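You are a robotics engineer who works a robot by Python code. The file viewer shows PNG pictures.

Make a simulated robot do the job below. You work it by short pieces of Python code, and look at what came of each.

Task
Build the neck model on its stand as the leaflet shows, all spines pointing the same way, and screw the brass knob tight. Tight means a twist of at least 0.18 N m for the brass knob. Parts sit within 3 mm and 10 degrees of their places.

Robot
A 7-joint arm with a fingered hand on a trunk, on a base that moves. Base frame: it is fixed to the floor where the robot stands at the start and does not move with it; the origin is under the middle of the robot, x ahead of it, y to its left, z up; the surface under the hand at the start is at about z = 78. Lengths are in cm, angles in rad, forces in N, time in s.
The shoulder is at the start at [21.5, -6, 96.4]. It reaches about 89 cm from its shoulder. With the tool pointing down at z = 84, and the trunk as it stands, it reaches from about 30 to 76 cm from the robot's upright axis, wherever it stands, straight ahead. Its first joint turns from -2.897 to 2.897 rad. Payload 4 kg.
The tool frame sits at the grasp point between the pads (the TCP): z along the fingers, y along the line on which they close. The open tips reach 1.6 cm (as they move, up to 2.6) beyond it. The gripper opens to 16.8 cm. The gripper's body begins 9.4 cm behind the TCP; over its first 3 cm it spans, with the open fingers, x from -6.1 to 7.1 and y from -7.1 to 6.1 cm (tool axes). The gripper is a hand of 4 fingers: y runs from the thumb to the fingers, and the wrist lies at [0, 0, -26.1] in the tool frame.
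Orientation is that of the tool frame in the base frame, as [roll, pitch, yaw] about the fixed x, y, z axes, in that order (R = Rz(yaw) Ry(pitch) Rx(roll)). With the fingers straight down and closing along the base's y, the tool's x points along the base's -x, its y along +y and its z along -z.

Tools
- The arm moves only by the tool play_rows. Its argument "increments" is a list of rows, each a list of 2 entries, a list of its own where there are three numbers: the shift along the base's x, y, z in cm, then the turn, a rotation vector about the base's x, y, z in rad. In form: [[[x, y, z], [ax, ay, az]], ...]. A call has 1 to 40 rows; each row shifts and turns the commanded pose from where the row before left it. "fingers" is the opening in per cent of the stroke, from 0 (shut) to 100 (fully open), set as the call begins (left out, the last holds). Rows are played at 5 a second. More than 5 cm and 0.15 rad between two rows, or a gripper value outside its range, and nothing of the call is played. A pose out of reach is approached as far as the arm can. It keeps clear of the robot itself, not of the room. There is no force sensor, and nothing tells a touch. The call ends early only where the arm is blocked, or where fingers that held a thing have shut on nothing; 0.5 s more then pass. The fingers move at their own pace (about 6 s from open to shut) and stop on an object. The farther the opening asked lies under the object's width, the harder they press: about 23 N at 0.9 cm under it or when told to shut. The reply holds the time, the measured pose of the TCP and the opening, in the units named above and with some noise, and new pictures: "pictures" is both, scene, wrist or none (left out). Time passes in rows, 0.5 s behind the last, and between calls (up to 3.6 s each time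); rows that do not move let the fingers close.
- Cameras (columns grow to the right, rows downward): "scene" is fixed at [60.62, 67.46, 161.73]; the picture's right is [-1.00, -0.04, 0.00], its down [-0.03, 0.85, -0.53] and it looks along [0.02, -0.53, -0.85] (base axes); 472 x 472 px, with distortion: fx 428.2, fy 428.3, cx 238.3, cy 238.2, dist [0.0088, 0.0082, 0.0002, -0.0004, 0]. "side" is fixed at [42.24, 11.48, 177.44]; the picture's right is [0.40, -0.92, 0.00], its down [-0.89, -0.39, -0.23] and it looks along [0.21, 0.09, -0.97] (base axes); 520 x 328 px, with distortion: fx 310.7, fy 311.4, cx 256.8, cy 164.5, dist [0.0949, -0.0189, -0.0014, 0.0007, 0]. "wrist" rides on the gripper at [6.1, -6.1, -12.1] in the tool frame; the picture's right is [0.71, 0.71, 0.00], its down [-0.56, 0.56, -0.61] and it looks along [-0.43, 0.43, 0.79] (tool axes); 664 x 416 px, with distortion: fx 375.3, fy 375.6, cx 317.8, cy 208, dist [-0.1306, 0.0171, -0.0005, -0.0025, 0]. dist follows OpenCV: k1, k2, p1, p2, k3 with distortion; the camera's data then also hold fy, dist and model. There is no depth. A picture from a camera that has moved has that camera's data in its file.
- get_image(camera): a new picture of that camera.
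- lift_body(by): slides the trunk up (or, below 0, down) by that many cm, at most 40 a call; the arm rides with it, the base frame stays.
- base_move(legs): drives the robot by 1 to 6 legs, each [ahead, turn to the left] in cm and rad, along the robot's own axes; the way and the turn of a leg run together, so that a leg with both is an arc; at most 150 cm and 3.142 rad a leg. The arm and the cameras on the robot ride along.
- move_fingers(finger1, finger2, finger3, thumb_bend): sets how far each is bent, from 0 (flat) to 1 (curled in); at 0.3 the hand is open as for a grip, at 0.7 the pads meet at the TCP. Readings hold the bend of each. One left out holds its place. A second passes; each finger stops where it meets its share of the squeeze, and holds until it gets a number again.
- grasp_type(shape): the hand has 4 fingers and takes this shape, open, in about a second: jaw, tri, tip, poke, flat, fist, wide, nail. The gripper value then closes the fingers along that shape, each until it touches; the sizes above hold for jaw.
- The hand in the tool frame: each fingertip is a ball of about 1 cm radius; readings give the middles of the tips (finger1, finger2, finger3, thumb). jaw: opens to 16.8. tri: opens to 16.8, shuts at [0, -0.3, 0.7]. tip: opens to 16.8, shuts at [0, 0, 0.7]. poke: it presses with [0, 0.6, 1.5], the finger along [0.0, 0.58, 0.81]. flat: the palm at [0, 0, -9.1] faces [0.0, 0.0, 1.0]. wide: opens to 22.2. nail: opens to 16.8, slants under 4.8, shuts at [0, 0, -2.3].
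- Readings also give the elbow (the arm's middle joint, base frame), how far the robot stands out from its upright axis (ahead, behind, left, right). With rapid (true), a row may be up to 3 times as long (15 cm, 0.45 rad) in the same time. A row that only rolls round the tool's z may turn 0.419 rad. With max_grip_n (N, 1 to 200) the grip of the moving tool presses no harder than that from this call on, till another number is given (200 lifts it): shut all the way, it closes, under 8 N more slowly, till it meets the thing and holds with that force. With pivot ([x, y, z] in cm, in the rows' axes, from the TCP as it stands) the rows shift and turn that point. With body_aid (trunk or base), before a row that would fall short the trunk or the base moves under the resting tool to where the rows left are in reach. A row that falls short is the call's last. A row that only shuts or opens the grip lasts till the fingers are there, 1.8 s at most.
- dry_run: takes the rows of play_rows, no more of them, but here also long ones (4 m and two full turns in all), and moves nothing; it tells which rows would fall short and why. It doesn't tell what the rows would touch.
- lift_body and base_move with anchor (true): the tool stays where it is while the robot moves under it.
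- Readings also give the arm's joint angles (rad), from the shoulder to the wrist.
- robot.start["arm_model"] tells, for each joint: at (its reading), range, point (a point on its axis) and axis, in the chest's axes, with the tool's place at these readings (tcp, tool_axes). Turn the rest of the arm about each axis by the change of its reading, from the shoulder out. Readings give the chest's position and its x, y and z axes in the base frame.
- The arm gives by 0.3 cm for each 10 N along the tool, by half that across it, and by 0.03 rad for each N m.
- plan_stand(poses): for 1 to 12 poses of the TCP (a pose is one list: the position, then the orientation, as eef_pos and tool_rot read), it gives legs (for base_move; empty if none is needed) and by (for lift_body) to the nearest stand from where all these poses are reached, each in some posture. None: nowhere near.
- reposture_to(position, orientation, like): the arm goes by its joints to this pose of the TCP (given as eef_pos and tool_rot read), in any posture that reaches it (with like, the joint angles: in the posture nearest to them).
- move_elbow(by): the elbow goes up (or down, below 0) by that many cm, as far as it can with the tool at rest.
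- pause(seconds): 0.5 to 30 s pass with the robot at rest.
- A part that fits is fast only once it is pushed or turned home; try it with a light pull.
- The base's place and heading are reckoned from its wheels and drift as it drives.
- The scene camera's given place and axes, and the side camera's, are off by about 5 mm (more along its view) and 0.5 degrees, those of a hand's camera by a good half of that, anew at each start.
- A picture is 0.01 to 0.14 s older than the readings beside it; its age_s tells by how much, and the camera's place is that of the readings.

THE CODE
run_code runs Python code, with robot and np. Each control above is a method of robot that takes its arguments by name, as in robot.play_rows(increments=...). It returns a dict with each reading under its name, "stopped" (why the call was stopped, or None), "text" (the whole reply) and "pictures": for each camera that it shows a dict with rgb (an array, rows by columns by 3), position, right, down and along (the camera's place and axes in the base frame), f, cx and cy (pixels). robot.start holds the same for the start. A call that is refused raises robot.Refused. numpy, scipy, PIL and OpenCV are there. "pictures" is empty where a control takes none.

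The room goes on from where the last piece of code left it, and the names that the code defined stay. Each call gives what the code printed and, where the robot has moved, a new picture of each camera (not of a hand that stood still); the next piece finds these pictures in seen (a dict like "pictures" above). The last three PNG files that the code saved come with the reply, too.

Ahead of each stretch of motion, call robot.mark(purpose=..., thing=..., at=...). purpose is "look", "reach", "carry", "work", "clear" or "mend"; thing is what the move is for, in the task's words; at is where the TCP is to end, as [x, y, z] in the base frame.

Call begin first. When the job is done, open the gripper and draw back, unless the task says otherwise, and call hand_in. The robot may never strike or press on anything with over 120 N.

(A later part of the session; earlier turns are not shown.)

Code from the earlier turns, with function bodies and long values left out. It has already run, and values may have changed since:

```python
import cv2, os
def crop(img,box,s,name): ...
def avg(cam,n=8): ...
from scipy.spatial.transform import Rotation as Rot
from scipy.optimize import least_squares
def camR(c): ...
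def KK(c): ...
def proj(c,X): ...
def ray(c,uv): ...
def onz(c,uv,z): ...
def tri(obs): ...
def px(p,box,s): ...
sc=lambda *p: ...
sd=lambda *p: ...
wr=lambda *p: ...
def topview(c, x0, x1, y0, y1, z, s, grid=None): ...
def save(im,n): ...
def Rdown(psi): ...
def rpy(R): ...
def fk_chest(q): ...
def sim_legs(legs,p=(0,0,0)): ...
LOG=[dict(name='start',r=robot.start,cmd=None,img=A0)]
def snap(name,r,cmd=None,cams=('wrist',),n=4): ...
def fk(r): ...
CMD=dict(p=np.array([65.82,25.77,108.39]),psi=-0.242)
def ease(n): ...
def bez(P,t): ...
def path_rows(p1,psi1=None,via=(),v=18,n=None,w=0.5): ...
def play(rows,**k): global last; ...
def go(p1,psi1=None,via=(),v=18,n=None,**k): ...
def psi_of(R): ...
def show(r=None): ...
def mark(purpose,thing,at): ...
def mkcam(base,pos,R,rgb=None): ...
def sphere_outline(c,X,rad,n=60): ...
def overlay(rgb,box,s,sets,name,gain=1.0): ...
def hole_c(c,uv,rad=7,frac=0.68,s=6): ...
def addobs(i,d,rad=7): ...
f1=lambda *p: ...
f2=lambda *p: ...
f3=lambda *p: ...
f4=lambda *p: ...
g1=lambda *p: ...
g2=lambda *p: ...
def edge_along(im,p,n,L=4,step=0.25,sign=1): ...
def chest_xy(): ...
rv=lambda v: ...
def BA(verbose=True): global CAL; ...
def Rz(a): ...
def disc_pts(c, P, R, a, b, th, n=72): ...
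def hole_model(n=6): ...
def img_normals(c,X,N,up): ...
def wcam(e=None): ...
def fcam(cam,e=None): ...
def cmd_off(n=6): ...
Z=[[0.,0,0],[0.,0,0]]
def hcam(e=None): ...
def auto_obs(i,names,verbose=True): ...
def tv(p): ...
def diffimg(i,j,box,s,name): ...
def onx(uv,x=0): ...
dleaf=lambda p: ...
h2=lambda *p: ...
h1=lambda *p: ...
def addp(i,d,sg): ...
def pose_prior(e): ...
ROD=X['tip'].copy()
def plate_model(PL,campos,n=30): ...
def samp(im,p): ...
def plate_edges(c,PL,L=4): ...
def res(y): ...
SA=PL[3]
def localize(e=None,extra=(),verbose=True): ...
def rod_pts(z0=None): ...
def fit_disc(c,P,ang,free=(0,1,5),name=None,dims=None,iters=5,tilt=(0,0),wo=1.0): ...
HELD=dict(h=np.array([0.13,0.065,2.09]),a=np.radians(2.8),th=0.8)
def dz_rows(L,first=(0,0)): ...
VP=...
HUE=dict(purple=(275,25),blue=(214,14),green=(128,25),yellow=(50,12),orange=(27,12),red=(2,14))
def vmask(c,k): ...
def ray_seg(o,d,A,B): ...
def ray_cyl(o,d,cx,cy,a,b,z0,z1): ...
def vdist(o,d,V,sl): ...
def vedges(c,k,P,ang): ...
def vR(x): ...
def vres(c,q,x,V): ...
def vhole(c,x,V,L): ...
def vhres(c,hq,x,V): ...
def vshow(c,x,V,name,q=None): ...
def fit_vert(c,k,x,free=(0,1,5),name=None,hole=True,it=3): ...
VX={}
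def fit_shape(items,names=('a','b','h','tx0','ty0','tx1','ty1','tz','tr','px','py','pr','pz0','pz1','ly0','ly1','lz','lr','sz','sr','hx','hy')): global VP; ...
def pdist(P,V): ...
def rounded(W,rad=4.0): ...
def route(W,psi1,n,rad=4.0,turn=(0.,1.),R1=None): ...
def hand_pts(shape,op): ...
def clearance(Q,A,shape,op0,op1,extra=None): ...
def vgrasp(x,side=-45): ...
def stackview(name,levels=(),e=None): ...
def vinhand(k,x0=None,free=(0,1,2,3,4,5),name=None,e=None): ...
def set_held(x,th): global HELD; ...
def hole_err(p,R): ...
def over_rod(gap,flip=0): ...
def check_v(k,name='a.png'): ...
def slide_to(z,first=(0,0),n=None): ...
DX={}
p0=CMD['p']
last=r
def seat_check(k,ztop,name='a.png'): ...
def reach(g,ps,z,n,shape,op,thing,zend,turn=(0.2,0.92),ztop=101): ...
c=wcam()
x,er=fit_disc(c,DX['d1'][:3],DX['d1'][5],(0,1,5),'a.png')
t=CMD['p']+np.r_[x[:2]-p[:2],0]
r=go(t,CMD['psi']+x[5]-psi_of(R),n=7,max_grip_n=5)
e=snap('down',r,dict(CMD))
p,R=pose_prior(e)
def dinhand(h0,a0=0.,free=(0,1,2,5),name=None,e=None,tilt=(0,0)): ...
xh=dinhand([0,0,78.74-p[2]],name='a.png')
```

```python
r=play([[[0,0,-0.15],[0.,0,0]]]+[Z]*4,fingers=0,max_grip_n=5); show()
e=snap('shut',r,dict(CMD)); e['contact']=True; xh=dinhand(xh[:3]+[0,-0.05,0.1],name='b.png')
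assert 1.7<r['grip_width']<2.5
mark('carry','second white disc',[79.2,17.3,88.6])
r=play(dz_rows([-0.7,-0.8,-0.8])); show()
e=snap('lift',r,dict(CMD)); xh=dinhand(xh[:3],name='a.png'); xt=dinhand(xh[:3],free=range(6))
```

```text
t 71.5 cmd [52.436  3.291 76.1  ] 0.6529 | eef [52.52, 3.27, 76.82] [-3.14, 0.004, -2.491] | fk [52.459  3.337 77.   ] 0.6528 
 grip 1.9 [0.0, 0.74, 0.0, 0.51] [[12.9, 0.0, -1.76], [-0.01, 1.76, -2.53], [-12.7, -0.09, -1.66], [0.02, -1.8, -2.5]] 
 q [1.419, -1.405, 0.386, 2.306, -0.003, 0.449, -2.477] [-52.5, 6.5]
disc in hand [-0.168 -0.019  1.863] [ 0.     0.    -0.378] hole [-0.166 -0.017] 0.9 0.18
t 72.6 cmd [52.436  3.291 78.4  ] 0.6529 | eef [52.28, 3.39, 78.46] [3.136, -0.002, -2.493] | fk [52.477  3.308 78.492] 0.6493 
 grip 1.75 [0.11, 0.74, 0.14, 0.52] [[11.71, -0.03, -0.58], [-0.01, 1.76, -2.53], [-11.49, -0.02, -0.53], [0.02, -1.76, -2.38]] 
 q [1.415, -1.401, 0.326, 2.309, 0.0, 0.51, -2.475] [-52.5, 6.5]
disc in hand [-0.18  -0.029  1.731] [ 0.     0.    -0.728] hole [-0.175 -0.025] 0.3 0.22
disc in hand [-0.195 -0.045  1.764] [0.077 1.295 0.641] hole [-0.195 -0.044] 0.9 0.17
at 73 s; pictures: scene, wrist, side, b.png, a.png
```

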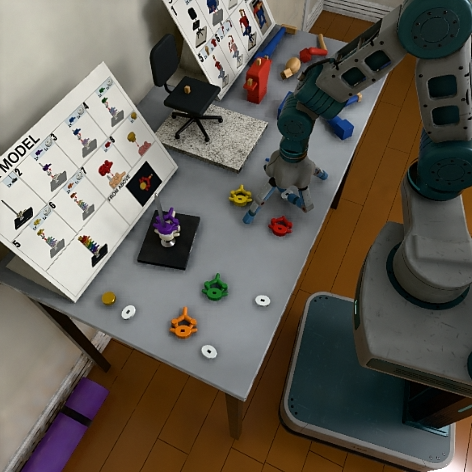

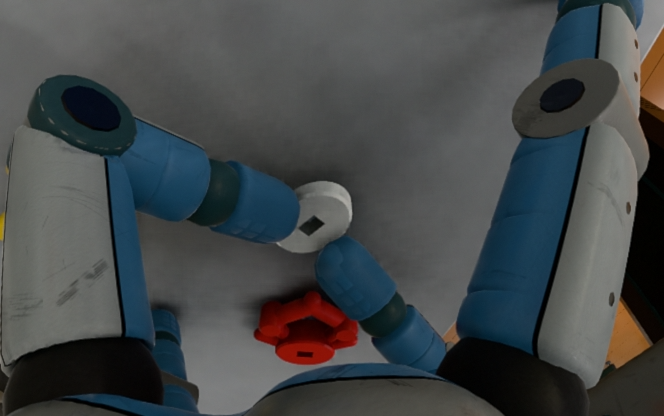

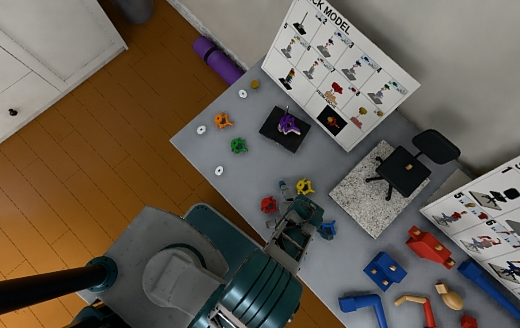

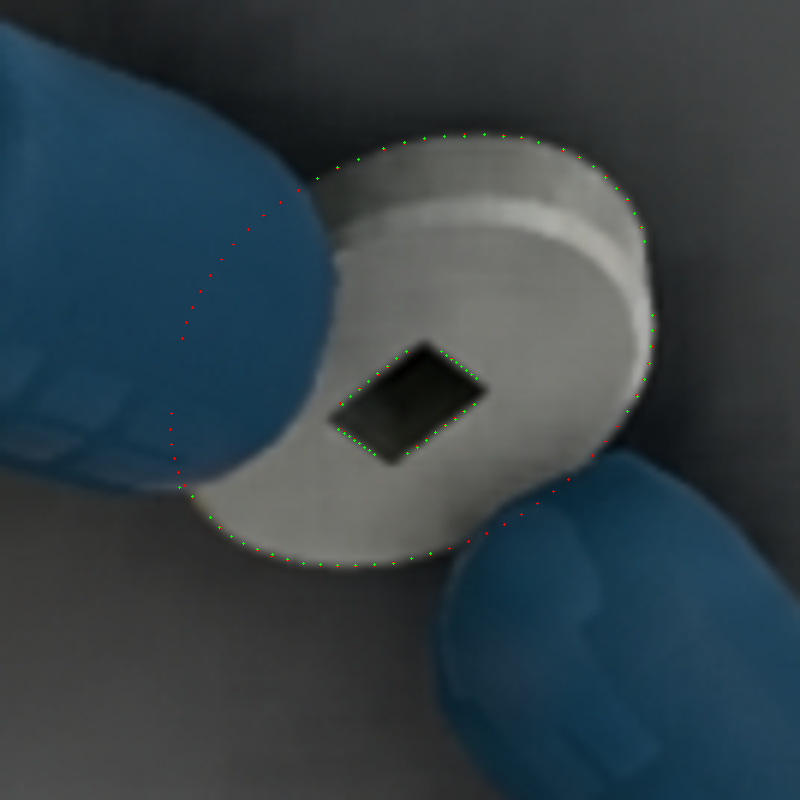

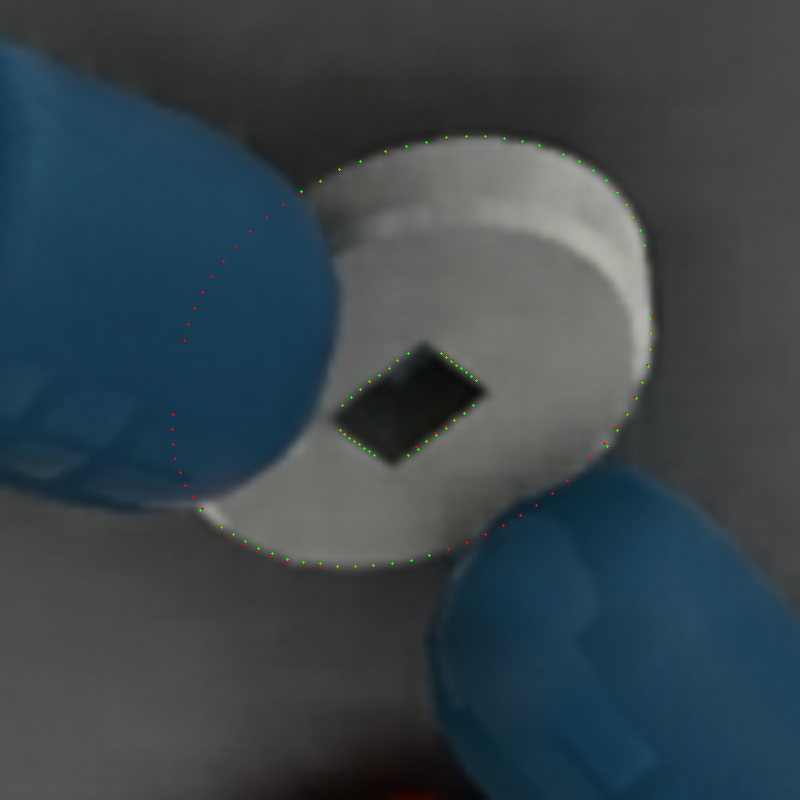

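```python
r=robot.pause(seconds=1.5); last=r; show(); print(r['stopped'])
e=snap('lift',r,dict(CMD)); xh=dinhand(xh[:3],name='a.png'); xt=dinhand(xh[:3],free=range(6))
diffimg(-2,-1,(180,130,440,340),4,'b.png')
```

```text
t 74.1 cmd [52.436  3.291 78.4  ] 0.6529 | eef [52.28, 3.34, 78.54] [3.138, 0.0, -2.493] | fk [52.549  3.363 78.592] 0.6504 
 grip 1.75 [0.16, 0.74, 0.16, 0.52] [[11.03, -0.06, -0.15], [-0.01, 1.76, -2.53], [-11.08, 0.01, -0.22], [0.02, -1.76, -2.38]] 
 q [1.415, -1.401, 0.323, 2.309, -0.002, 0.511, -2.475] [-52.5, 6.5]
None
disc in hand [-0.179 -0.028  1.729] [ 0.     0.    -0.672] hole [-0.174 -0.023] 0.5 0.22
disc in hand [-0.194 -0.044  1.763] [0.05  1.294 0.709] hole [-0.195 -0.043] 1.0 0.17
at 74 s; pictures: scene, wrist, side, a.png, b.png
```

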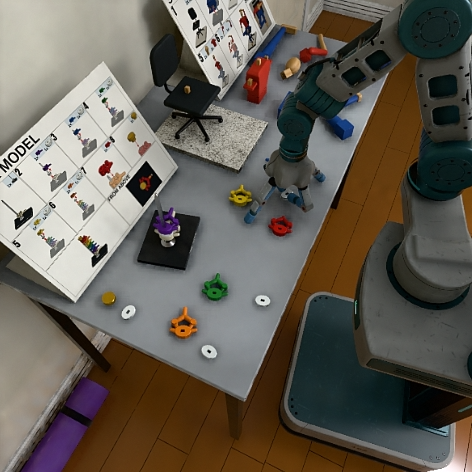

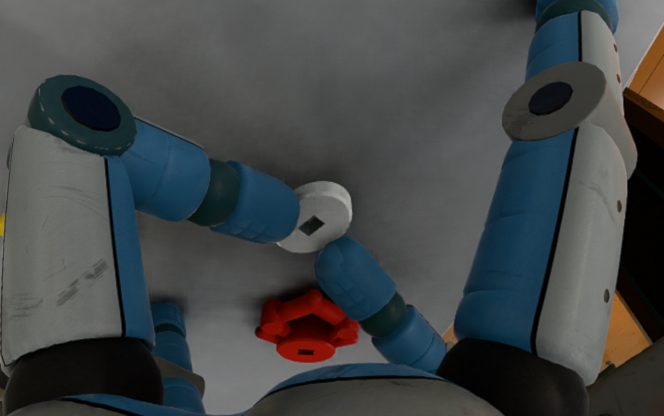

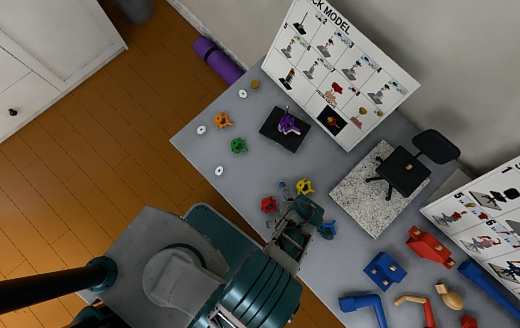

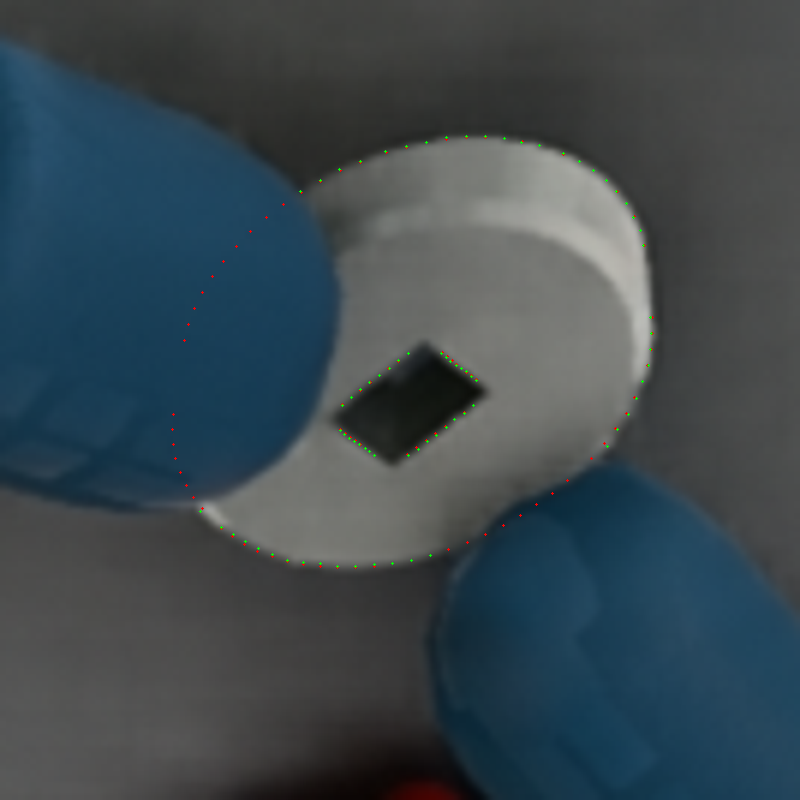

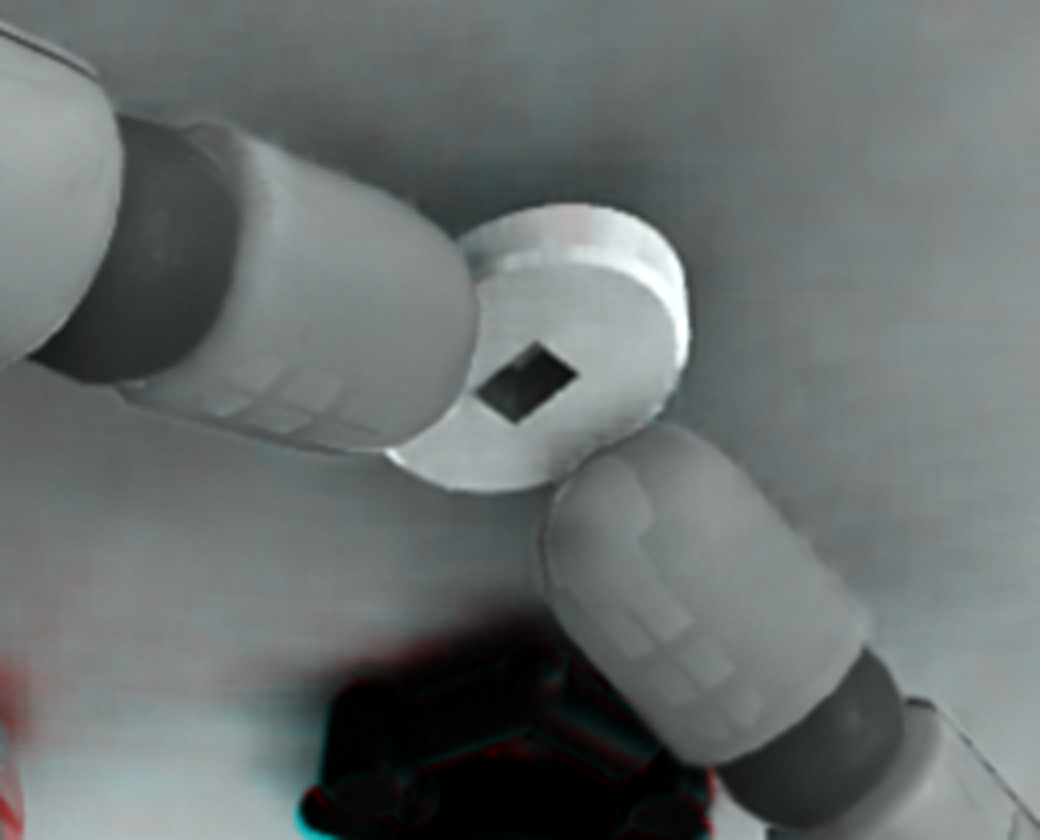

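```python
OFF=np.array([-0.03,0.05,0.0]); DPSI=0.0
set_held(xt,0.8)
def carry(gap,n,shape,op,ztop,turn=(0.1,0.75),lead=1.0):
    t,ps=over_rod(gap); p0=CMD['p']; u=(t-p0)[:2]/np.linalg.norm((t-p0)[:2])*lead
    rows,Q,A=route([[p0[0]+u[0],p0[1]+u[1],ztop],[t[0],t[1],ztop],t],ps,n,rad=8,turn=turn); cl=clearance(Q,A,shape,op,op); print('clear',cl); assert min(cl)>0.6
    tx=robot.dry_run(increments=rows)['text']; assert tx.startswith('every row'),tx
    r=play(rows); show()
def check_d(name='a.png'):
    e=snap('d',last,dict(CMD)); c,p,R=localize(); x=dinhand(HELD['h'],HELD['a'],free=range(6),name='b.png',tilt=Rot.from_matrix(HELD['R']).as_rotvec()[:2])
    d,da=hole_err(p,R); print('tcp',p,'err',d,np.degrees(da),'off',p-CMD['p'])
    overlay(c['rgb'],(190,30,450,290),4,[proj(c,rod_pts())],name,1.2); return d,da,x,p,R
carry(0.7,17,'nail',1.8,100)
d,da,x,p,R=check_d()
```

```text
clear [1.15 6.47]
t 77.8 cmd [79.445 17.335 96.55 ] -0.1544 | eef [79.36, 17.29, 96.56] [-3.139, -0.001, 2.99] | fk [79.5   17.348 96.504] -0.1512 
 grip 1.61 [0.23, 0.74, 0.18, 0.52] [[10.28, -0.04, 0.29], [0.01, 1.67, -2.36], [-10.81, -0.02, 0.0], [0.02, -1.76, -2.38]] 
 q [0.71, -1.04, 0.482, 1.321, 0.012, 1.34, -1.342] [-52.5, 6.5]
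loc n 58 d [-0.022  0.021 -0.022] [0.019 0.027 0.317] rms 0.17 sd [0.019 0.015 0.026]
disc in hand [-0.187 -0.047  1.662] [1.403 3.001 1.123] hole [-0.187 -0.047] 1.5 0.19
tcp [79.399 17.369 96.488] err [-0.033 -0.01   0.638] 0.17788799190035773 off [-0.047  0.035 -0.062]
at 78 s; pictures: scene, wrist, side, b.png, a.png
```

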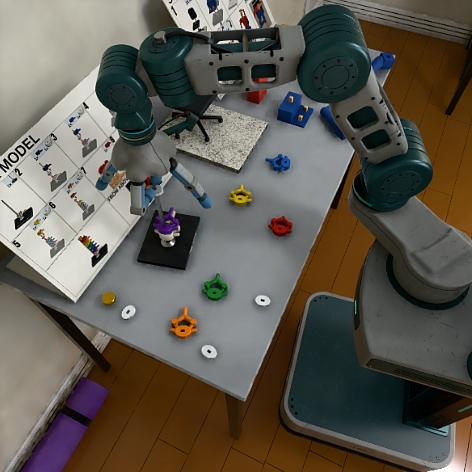

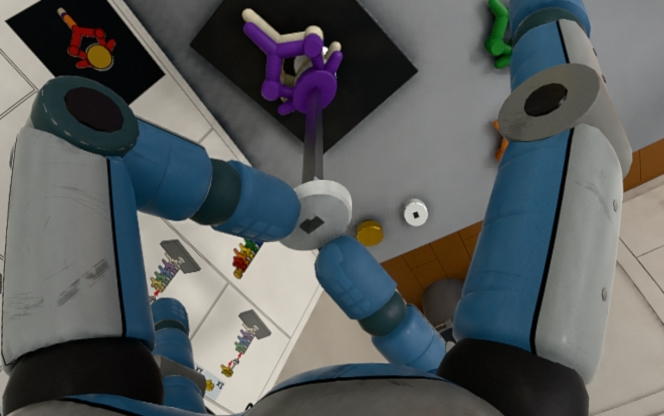

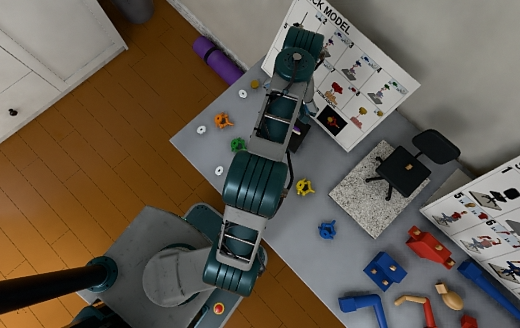

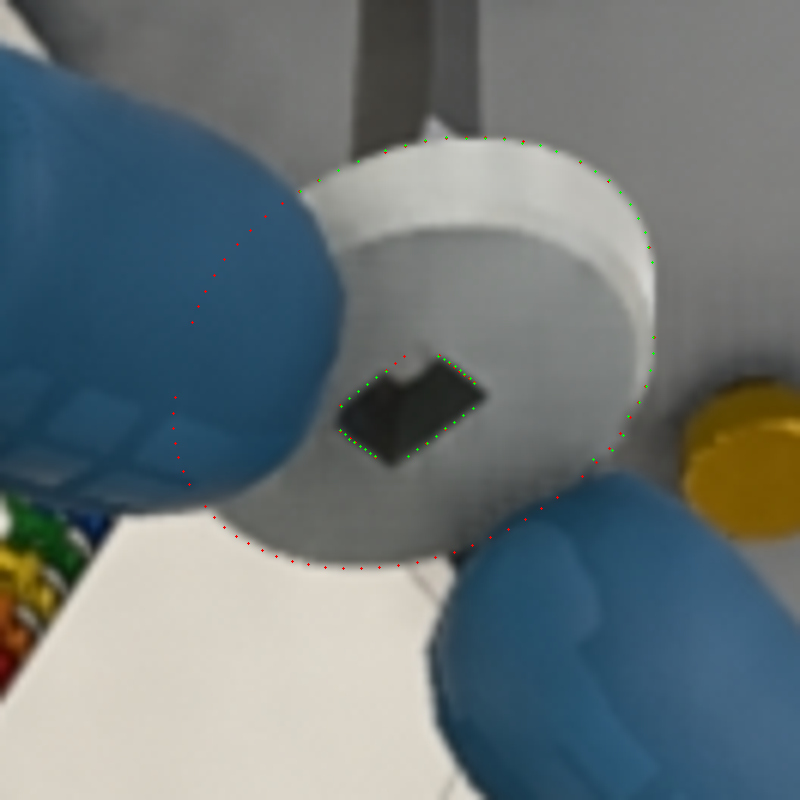

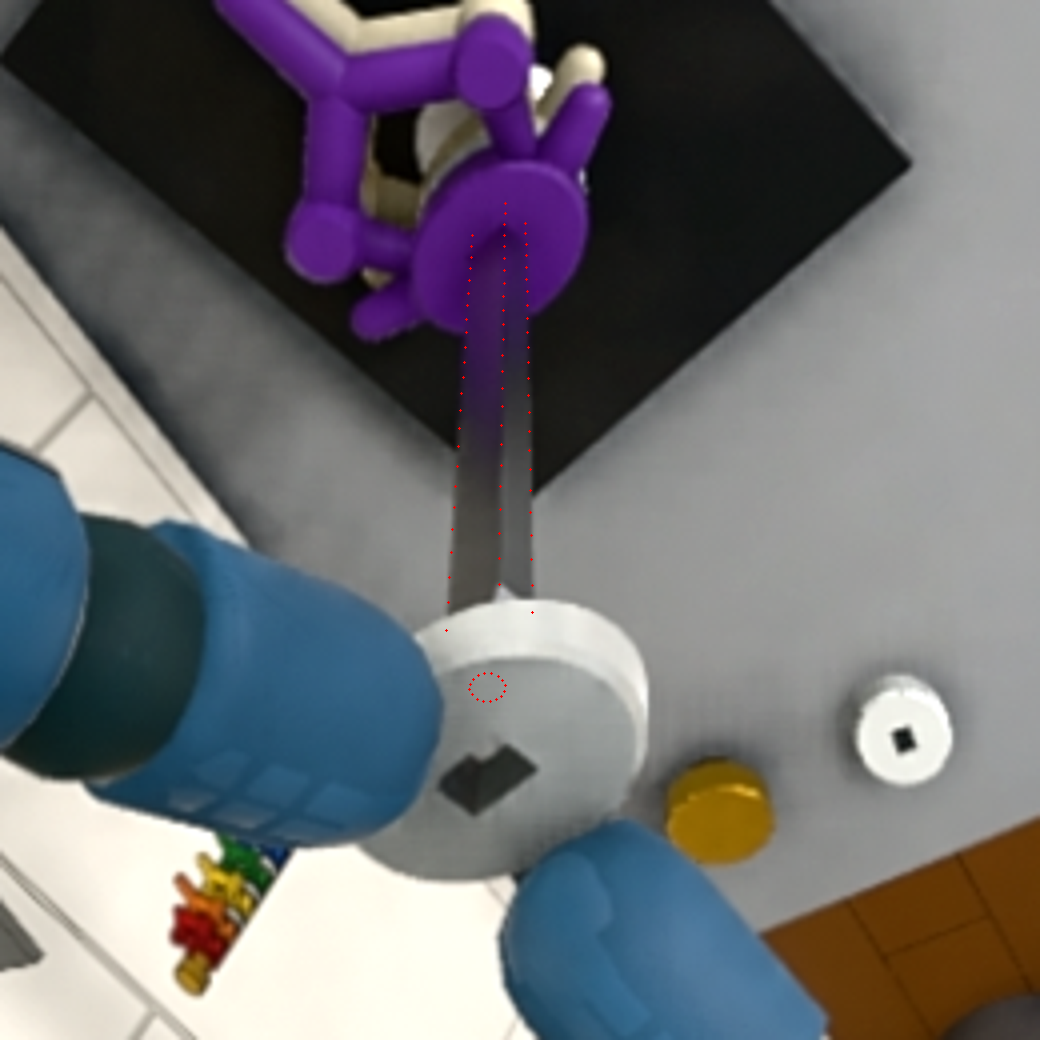

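```python
set_held(x,0.8); d,da=hole_err(p,R); print(d)
r=play(dz_rows([0.3,0.4,0.45,0.45],(-d[0]*0.8,-d[1]*0.8))); show()
e=snap('d',last,dict(CMD)); c,p,R=localize(); print(hole_err(p,R))
overlay(c['rgb'],(245,120,375,285),7,[proj(c,rod_pts())],'a.png',1.1)
```

```text
[-0.047  0.008  0.539]
t 78.9 cmd [79.482 17.328 94.95 ] -0.1544 | eef [79.42, 17.21, 94.97] [-3.139, -0.001, 2.99] | fk [79.468 17.408 94.905] -0.1502 
 grip 1.61 [0.23, 0.74, 0.18, 0.52] [[10.28, -0.04, 0.29], [0.01, 1.67, -2.36], [-10.81, -0.02, 0.0], [0.02, -1.76, -2.38]] 
 q [0.721, -1.054, 0.497, 1.354, 0.009, 1.292, -1.337] [-52.5, 6.5]
loc n 59 d [-0.027 -0.005 -0.05 ] [-0.062  0.031  0.328] rms 0.19 sd [0.018 0.014 0.024]
(array([-0.031,  0.004, -1.091]), np.float64(0.010769881038223073))
at 79 s; pictures: scene, wrist, side, a.png
```

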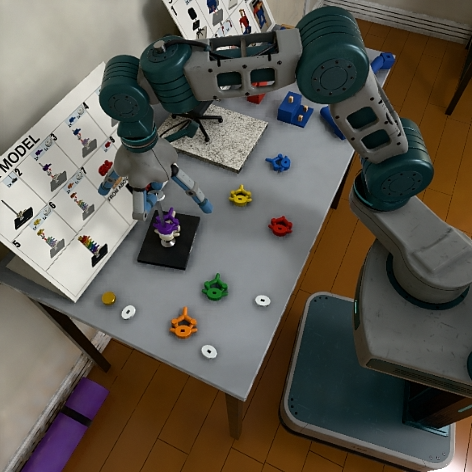

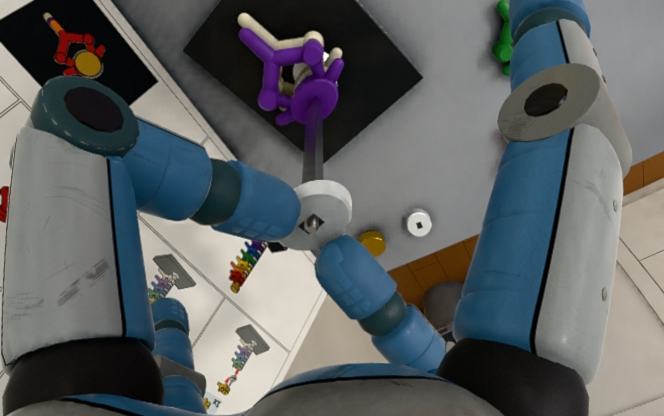

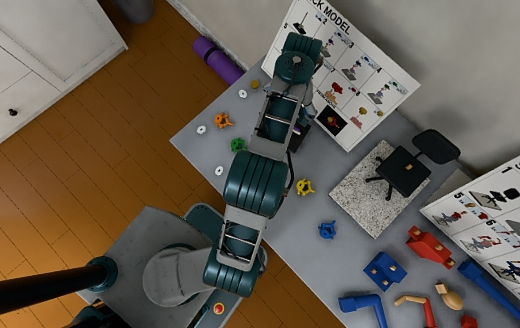

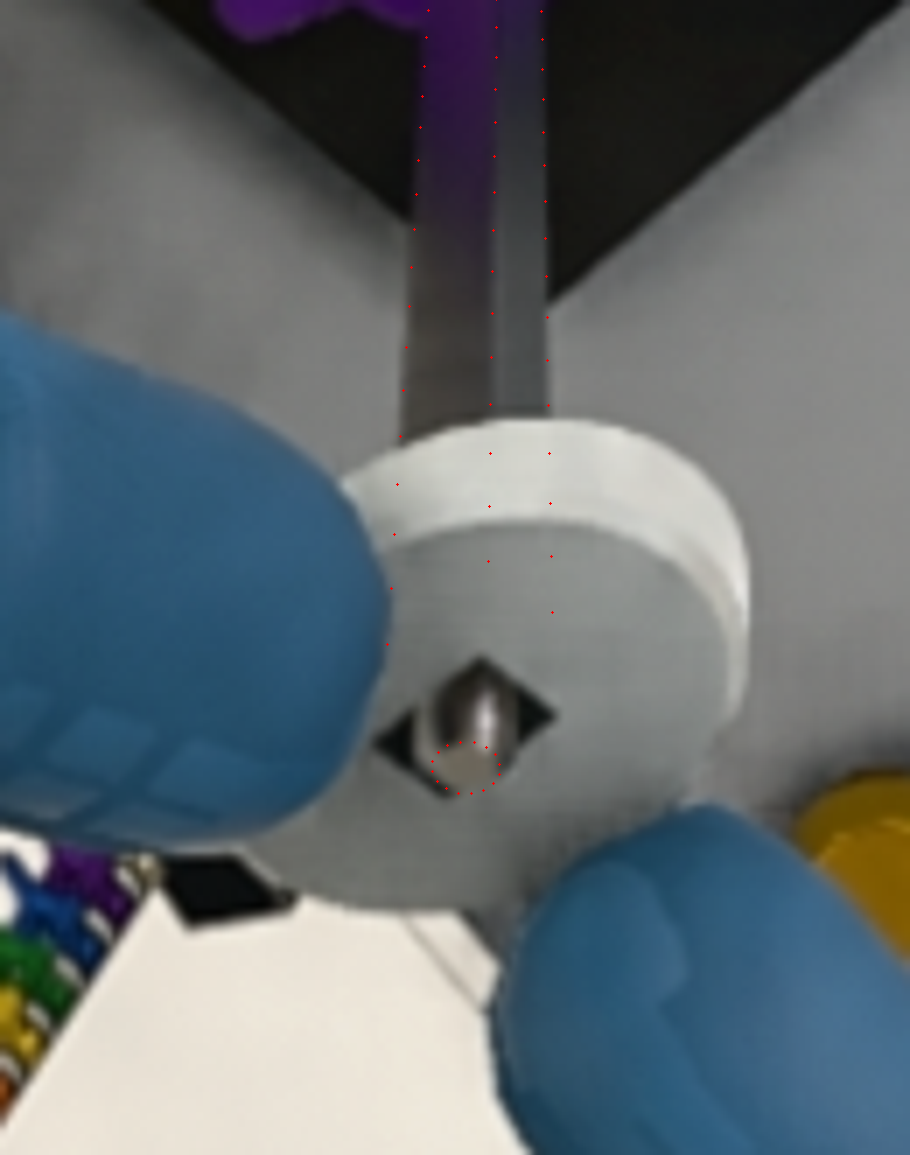

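```python
r=slide_to(88.6,(0,0.02),n=7); show()
e=snap('d',last,dict(CMD)); crop(e['img']['wrist']['rgb'],(190,30,450,290),3,'b.png')
p0=CMD['p']; mark('clear','second white disc',[p0[0],p0[1],100])
r=robot.grasp_type(shape='jaw'); last=r; print(r['stopped'])
def disc_seat(z,name='a.png'):
    e=snap('rel',last,dict(CMD),('wrist','scene')); c,p,R=localize(); t=np.linspace(0,2*np.pi,40,endpoint=False)
    S=[proj(c,np.c_[1.53*np.cos(t),1.12*np.sin(t),0*t]@Rz(SA).T+[ROD[0],ROD[1],z]),proj(c,rod_pts())]; m=S[0].mean(0).astype(int)
    overlay(c['rgb'],(m[0]-110,m[1]-120,m[0]+90,m[1]+80),5,S,name,1.1)
disc_seat(86.09)
```

```text
t 80.6 cmd [79.482 17.348 88.6  ] -0.1544 | eef [79.47, 17.35, 88.79] [-3.139, -0.001, 2.99] | fk [79.519 17.38  88.766] -0.151 
 grip 1.59 [0.23, 0.74, 0.18, 0.52] [[10.28, -0.04, 0.29], [0.01, 1.67, -2.36], [-10.81, -0.02, 0.0], [0.02, -1.76, -2.38]] 
 q [0.785, -1.127, 0.595, 1.415, 0.005, 1.131, -1.323] [-52.5, 6.5]
None
loc n 46 d [-0.096 -0.025 -0.081] [-0.082  0.03   0.387] rms 0.22 sd [0.023 0.01  0.016]
at 82 s; pictures: scene, wrist, side, b.png, a.png
```

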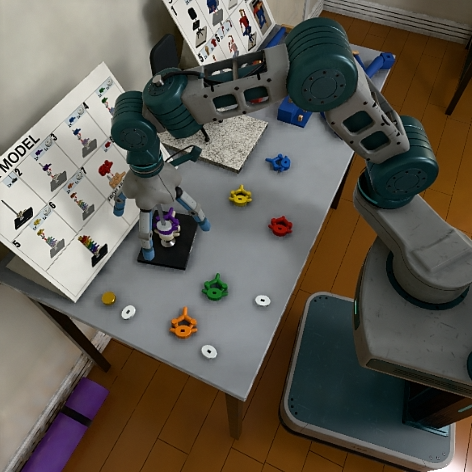

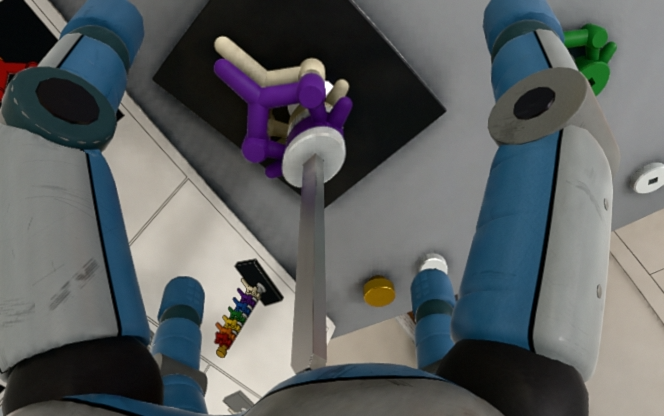

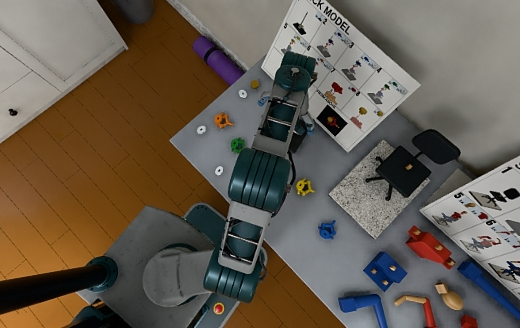

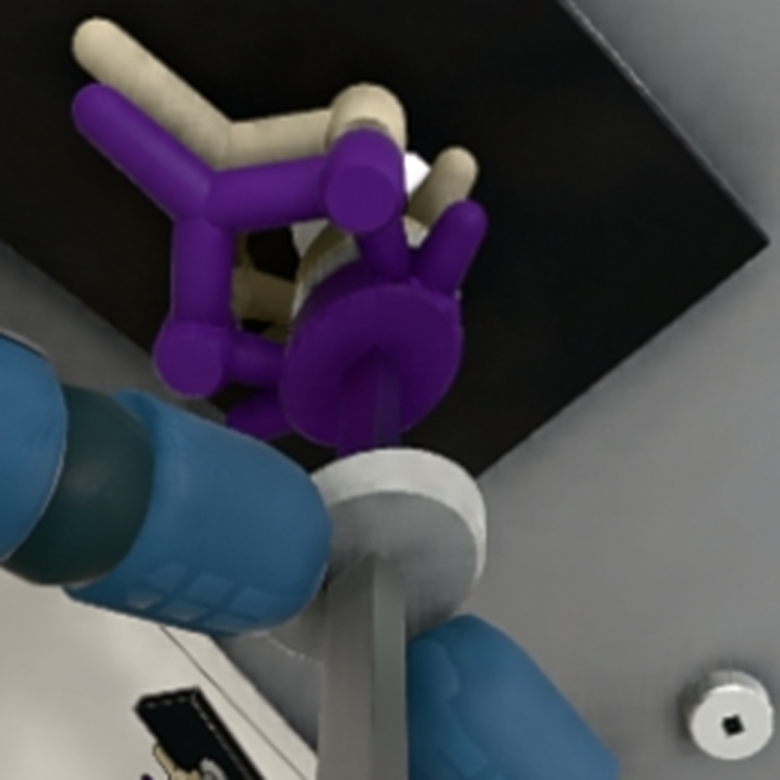

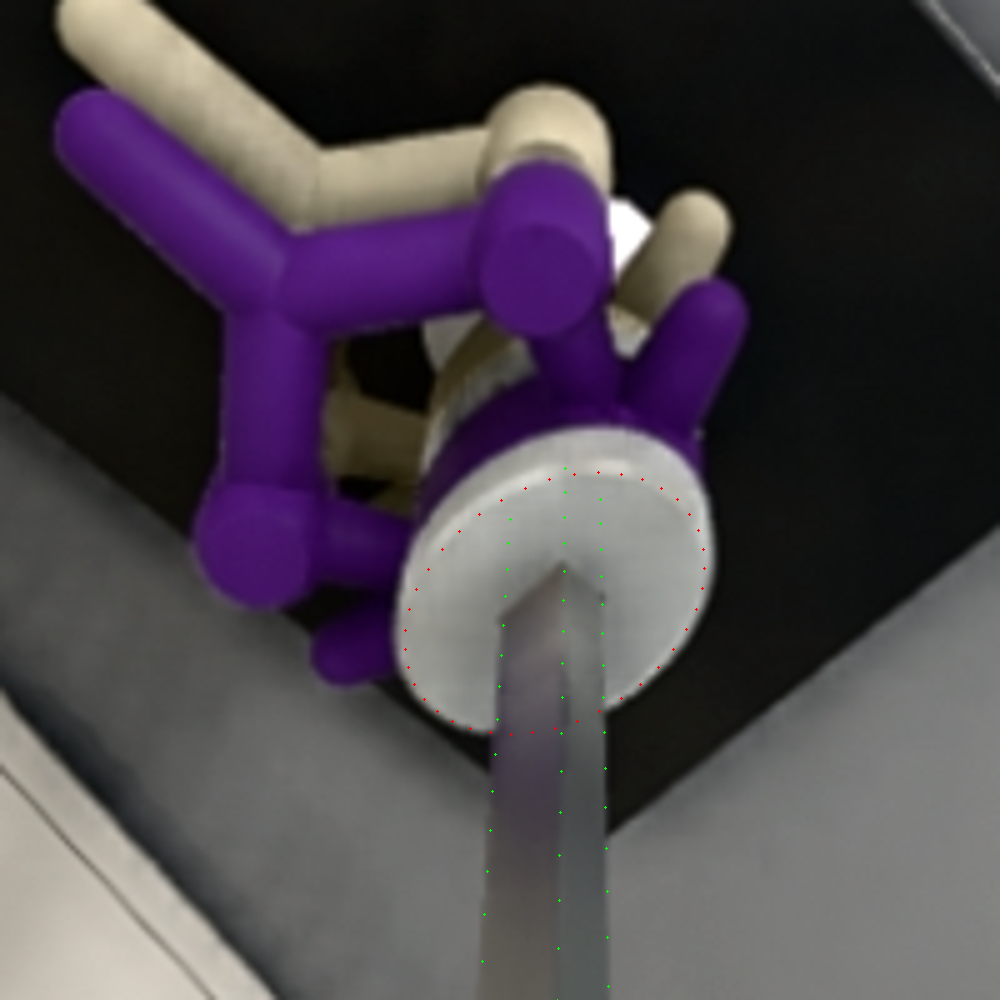

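```python
g,ps=vgrasp(VX['blue']); print(g,np.degrees(ps))
e=reach(g,ps,83.0,21,'jaw',35,'blue vertebra',79.85)
c=wcam(); x,er,n=fit_vert(c,'blue',VX['blue'],(0,1,5),'a.png'); print(x,np.degrees(x[5]),er,n,pose_prior(e)[0])
```

```text
[53.674 -8.155 79.46 ] 28.282784276080058
clear [3. 4.]
t 86.3 cmd [53.674 -8.155 83.   ] 0.4936 | eef [53.71, -7.99, 83.09] [-3.14, -0.007, -2.651] | fk [53.704 -8.094 83.075] 0.4925 
 grip 5.86 [0.56, 0.56, 0.56, 0.56] [[3.85, -0.05, 0.7], [0.01, 3.84, 0.74], [-3.9, 0.07, 0.67], [0.0, -3.92, 0.68]] 
 q [1.475, -1.166, 0.377, 1.995, 0.01, 0.771, -2.62] [-52.5, 6.5]
[52.451 -7.697 79.46   0.     0.     1.295  4.949] 74.17629364847468 0.3212758501811861 200 [53.712 -8.    83.05 ]
at 86 s; pictures: scene, wrist, side, a.png
```

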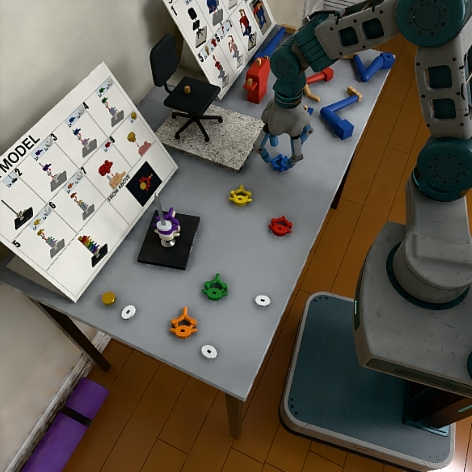

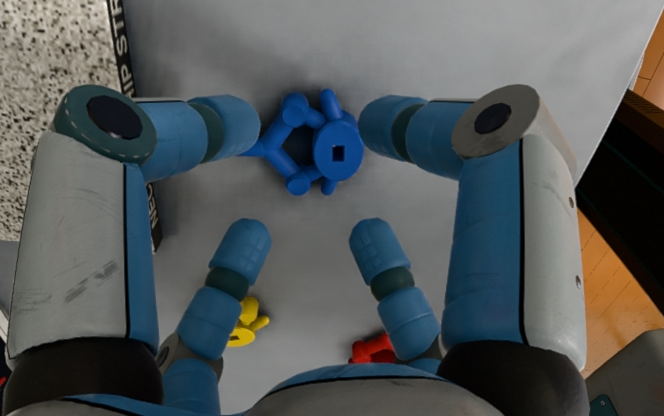

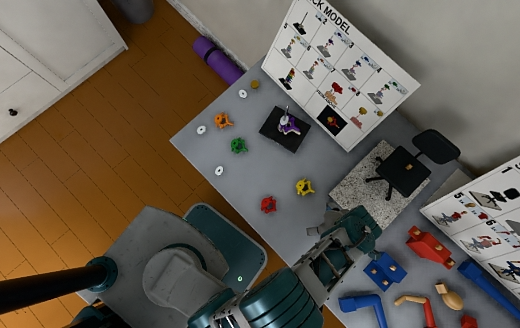

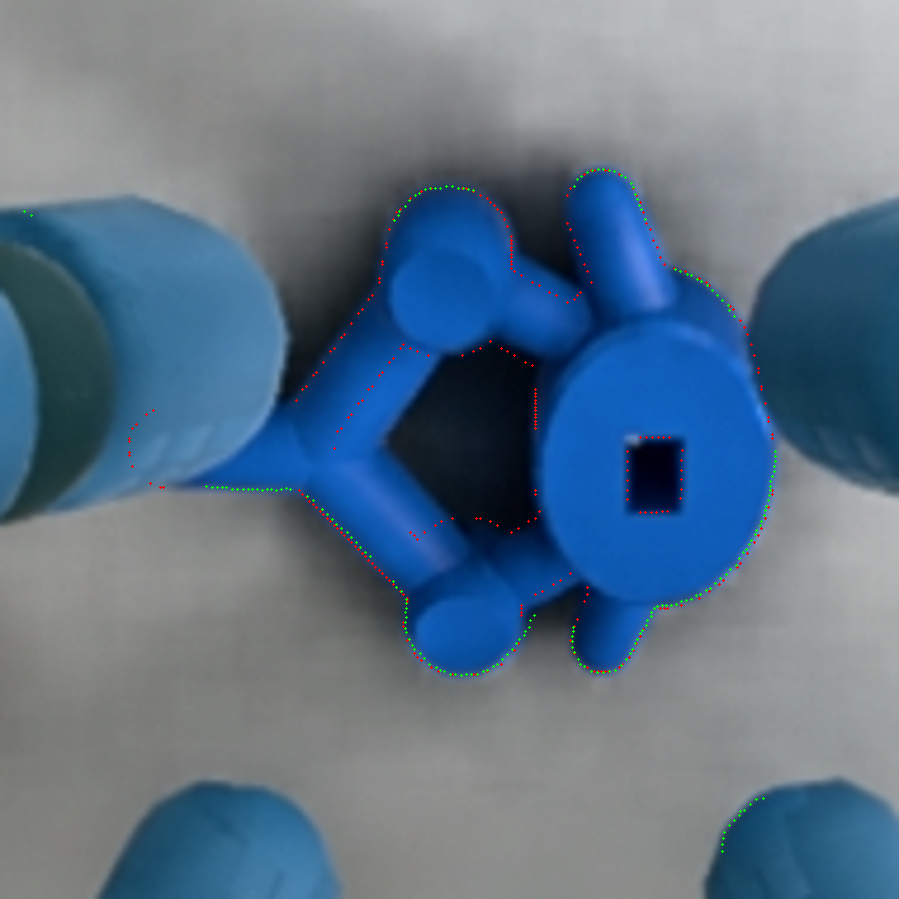

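```python
def vpick(k,x):
    VX[k]=x; g,ps=vgrasp(x); p,R=pose_prior(LOG[-1])
    r=go(CMD['p']+np.r_[g[:2],79.86]-p,CMD['psi']+ps-psi_of(R),n=5)
    e=snap('p2',r,dict(CMD)); c=wcam(); x,er,n=fit_vert(c,k,VX[k],(0,1,5) if k=='red' else (0,1,5,6)); print(x,np.degrees(x[5]),er,n,pose_prior(e)[0])
    assert np.linalg.norm(x[:2]-VX[k][:2])<0.25 and n>80
    if abs(x[6]-VX[k][6])<0.4: VX[k][6]=x[6]
    r=play([Z],fingers=0,max_grip_n=7); show()
    e=snap('p3',r,dict(CMD)); x0=np.r_[-0.92,0.92,79.46-pose_prior(e)[0][2],0,0,np.radians(45),VX[k][6]]
    xa=vinhand(k,x0,free=(0,1,5)); xb=vinhand(k,xa,name='a.png'); set_held((xa+xb)/2,1.5)
vpick('blue',x)
```

```text
[52.434 -7.709 79.46   0.     0.     1.295  4.961] 74.1820238077946 0.3609929937764116 216 [53.644 -8.224 79.802]
t 89.1 cmd [53.644 -8.201 79.81 ] 0.5109 | eef [53.61, -8.26, 79.82] [-3.137, 0.001, -2.632] | fk [53.642 -8.145 79.789] 0.5102 
 grip 4.11 [0.6, 0.61, 0.61, 0.6] [[2.98, 0.0, 0.63], [0.01, 2.89, 0.68], [-2.89, -0.01, 0.69], [-0.01, -2.89, 0.61]] 
 q [1.504, -1.192, 0.468, 1.993, 0.002, 0.679, -2.635] [-52.5, 6.5]
in hand [-0.346  1.825 -0.335] [ 0.     0.    42.568] 6.4 129
in hand [-2.034 -0.061  1.332] [ -4.646 -60.045  40.173] 2.08 130
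at 89 s; pictures: scene, wrist, side, a.png
```

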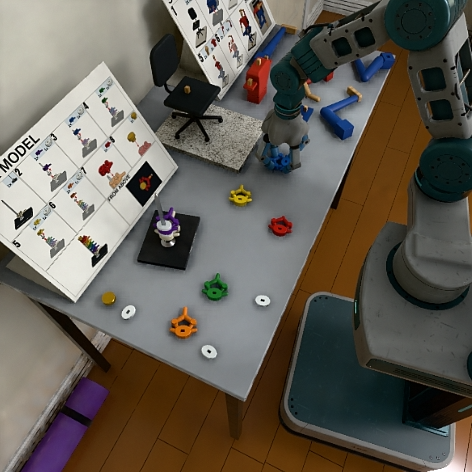

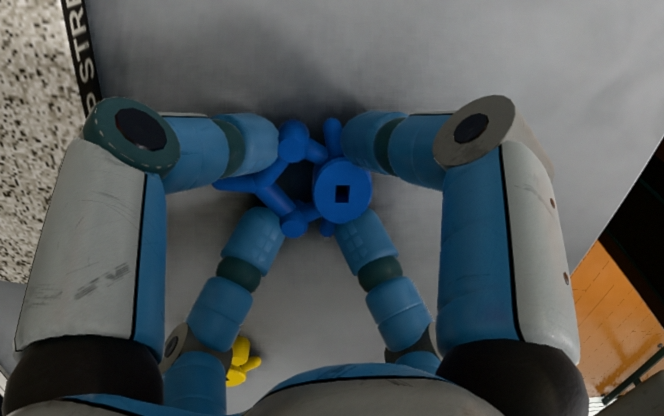

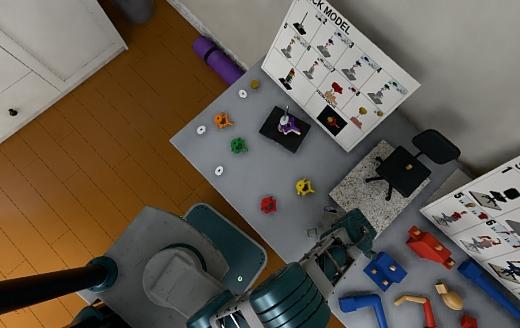

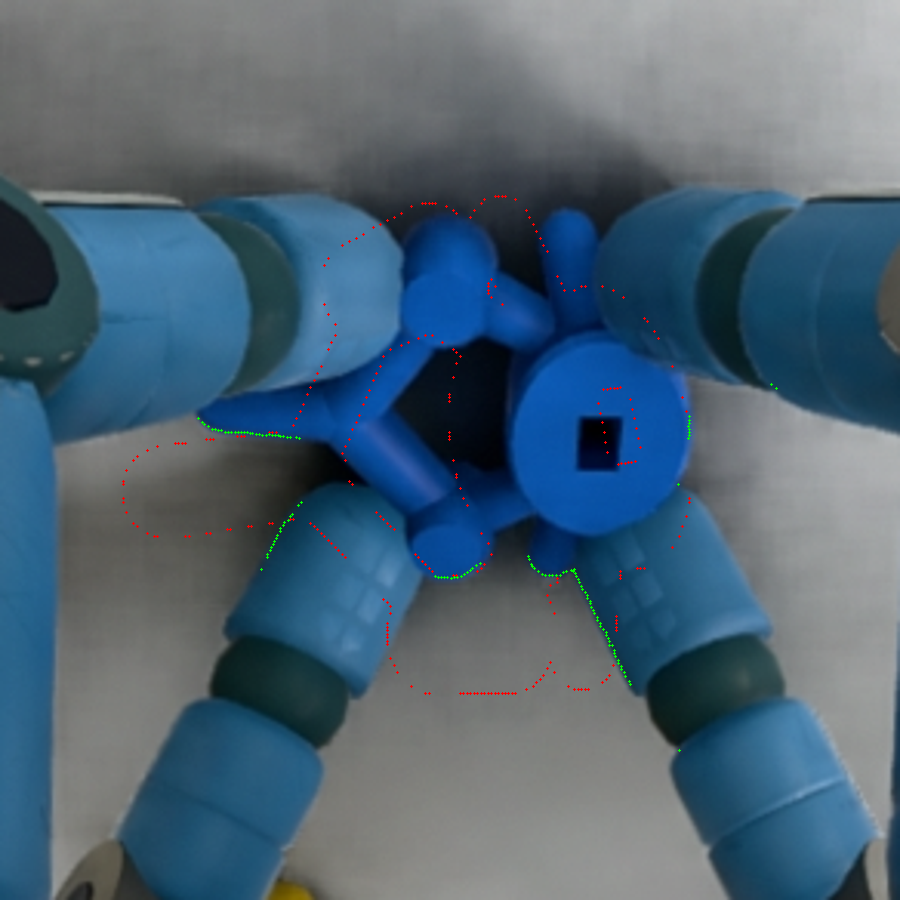

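```python
hsv=cv2.cvtColor(LOG[-1]['img']['wrist']['rgb'].astype(np.float32)/255,cv2.COLOR_RGB2HSV); print(hsv[175,340],hsv[150,292],hsv[240,350],hsv[235,255])
HUE['blue']=(221,11)
def fit_vert(c,k,x,free=(0,1,5),name=None,hole=True,it=3,gate=9):
    x=np.array(x,float); free=list(free); q=vedges(c,k,x[:3],x[5]); d=ray(c,q); ok=abs(vres(c,d,x,VP))<gate; q=q[ok]; d=d[ok]
    for j in range(it):
        hq=vhole(c,x,VP,3 if j<2 else 1.5)
        def res(y):
            z=x.copy(); z[free]=y; return np.r_[vres(c,d,z,VP),vhres(c,hq,z,VP)*(2 if hole and j else 0)]
        s=least_squares(res,x[free],loss='soft_l1' if j==0 else 'cauchy',f_scale=0.7); x[free]=s.x
    if name: vshow(c,x,VP,name,q)
    return x,np.median(abs(s.fun)),len(q)
x0=np.r_[-0.92,0.92,-0.35,0,0,np.radians(45),VX['blue'][6]]
xa=vinhand('blue',x0,free=(0,1,5),name='b.png'); xb=vinhand('blue',xa)
assert np.linalg.norm(xa[:2]-x0[:2])<0.15
set_held(xa,1.5); OFF=np.array([0.0,0.03,0.0]); DPSI=-0.002
mark('carry','blue vertebra',[79.0,16.1,88.6])
carry(0.7,19,'jaw',4.2,102)
d,da,x,x1=check_v('blue')
```

```text
[212.348   0.943   0.478] [211.858   0.95    0.467] [204.211   0.814   0.275] [204.      0.677   0.376]
in hand [-0.942  0.9   -0.35 ] [ 0.     0.    43.283] 0.34 69
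in hand [-0.951  0.854 -0.07 ] [-0.359  3.899 43.471] 0.14 69
clear [ 1.35 14.73]
t 93.4 cmd [79.1   16.044 99.363] -0.8955 | eef [78.95, 16.15, 99.49] [-3.141, -0.004, 2.249] | fk [79.086 16.162 99.419] -0.8926 
 grip 4.15 [0.6, 0.61, 0.61, 0.6] [[2.98, 0.0, 0.63], [0.01, 2.89, 0.68], [-2.95, -0.02, 0.62], [-0.01, -2.89, 0.61]] 
 q [0.658, -0.946, 0.421, 1.314, -0.003, 1.408, -0.628] [-52.5, 6.5]
loc n 59 d [ 0.026 -0.034 -0.046] [-0.094 -0.09   0.12 ] rms 0.25 sd [0.025 0.016 0.025]
in hand [-0.976  0.858 -0.283] [ 0.475 -0.263 43.662] 0.33 212
in hand [-0.941  0.898 -0.35 ] [ 0.     0.    43.652] 0.47 212
tcp [79.061 16.129 99.372] err [-0.049  0.058  0.711] 0.2897928617681605 off [-0.039  0.085  0.009]
at 93 s; pictures: scene, wrist, side, b.png, a.png
```

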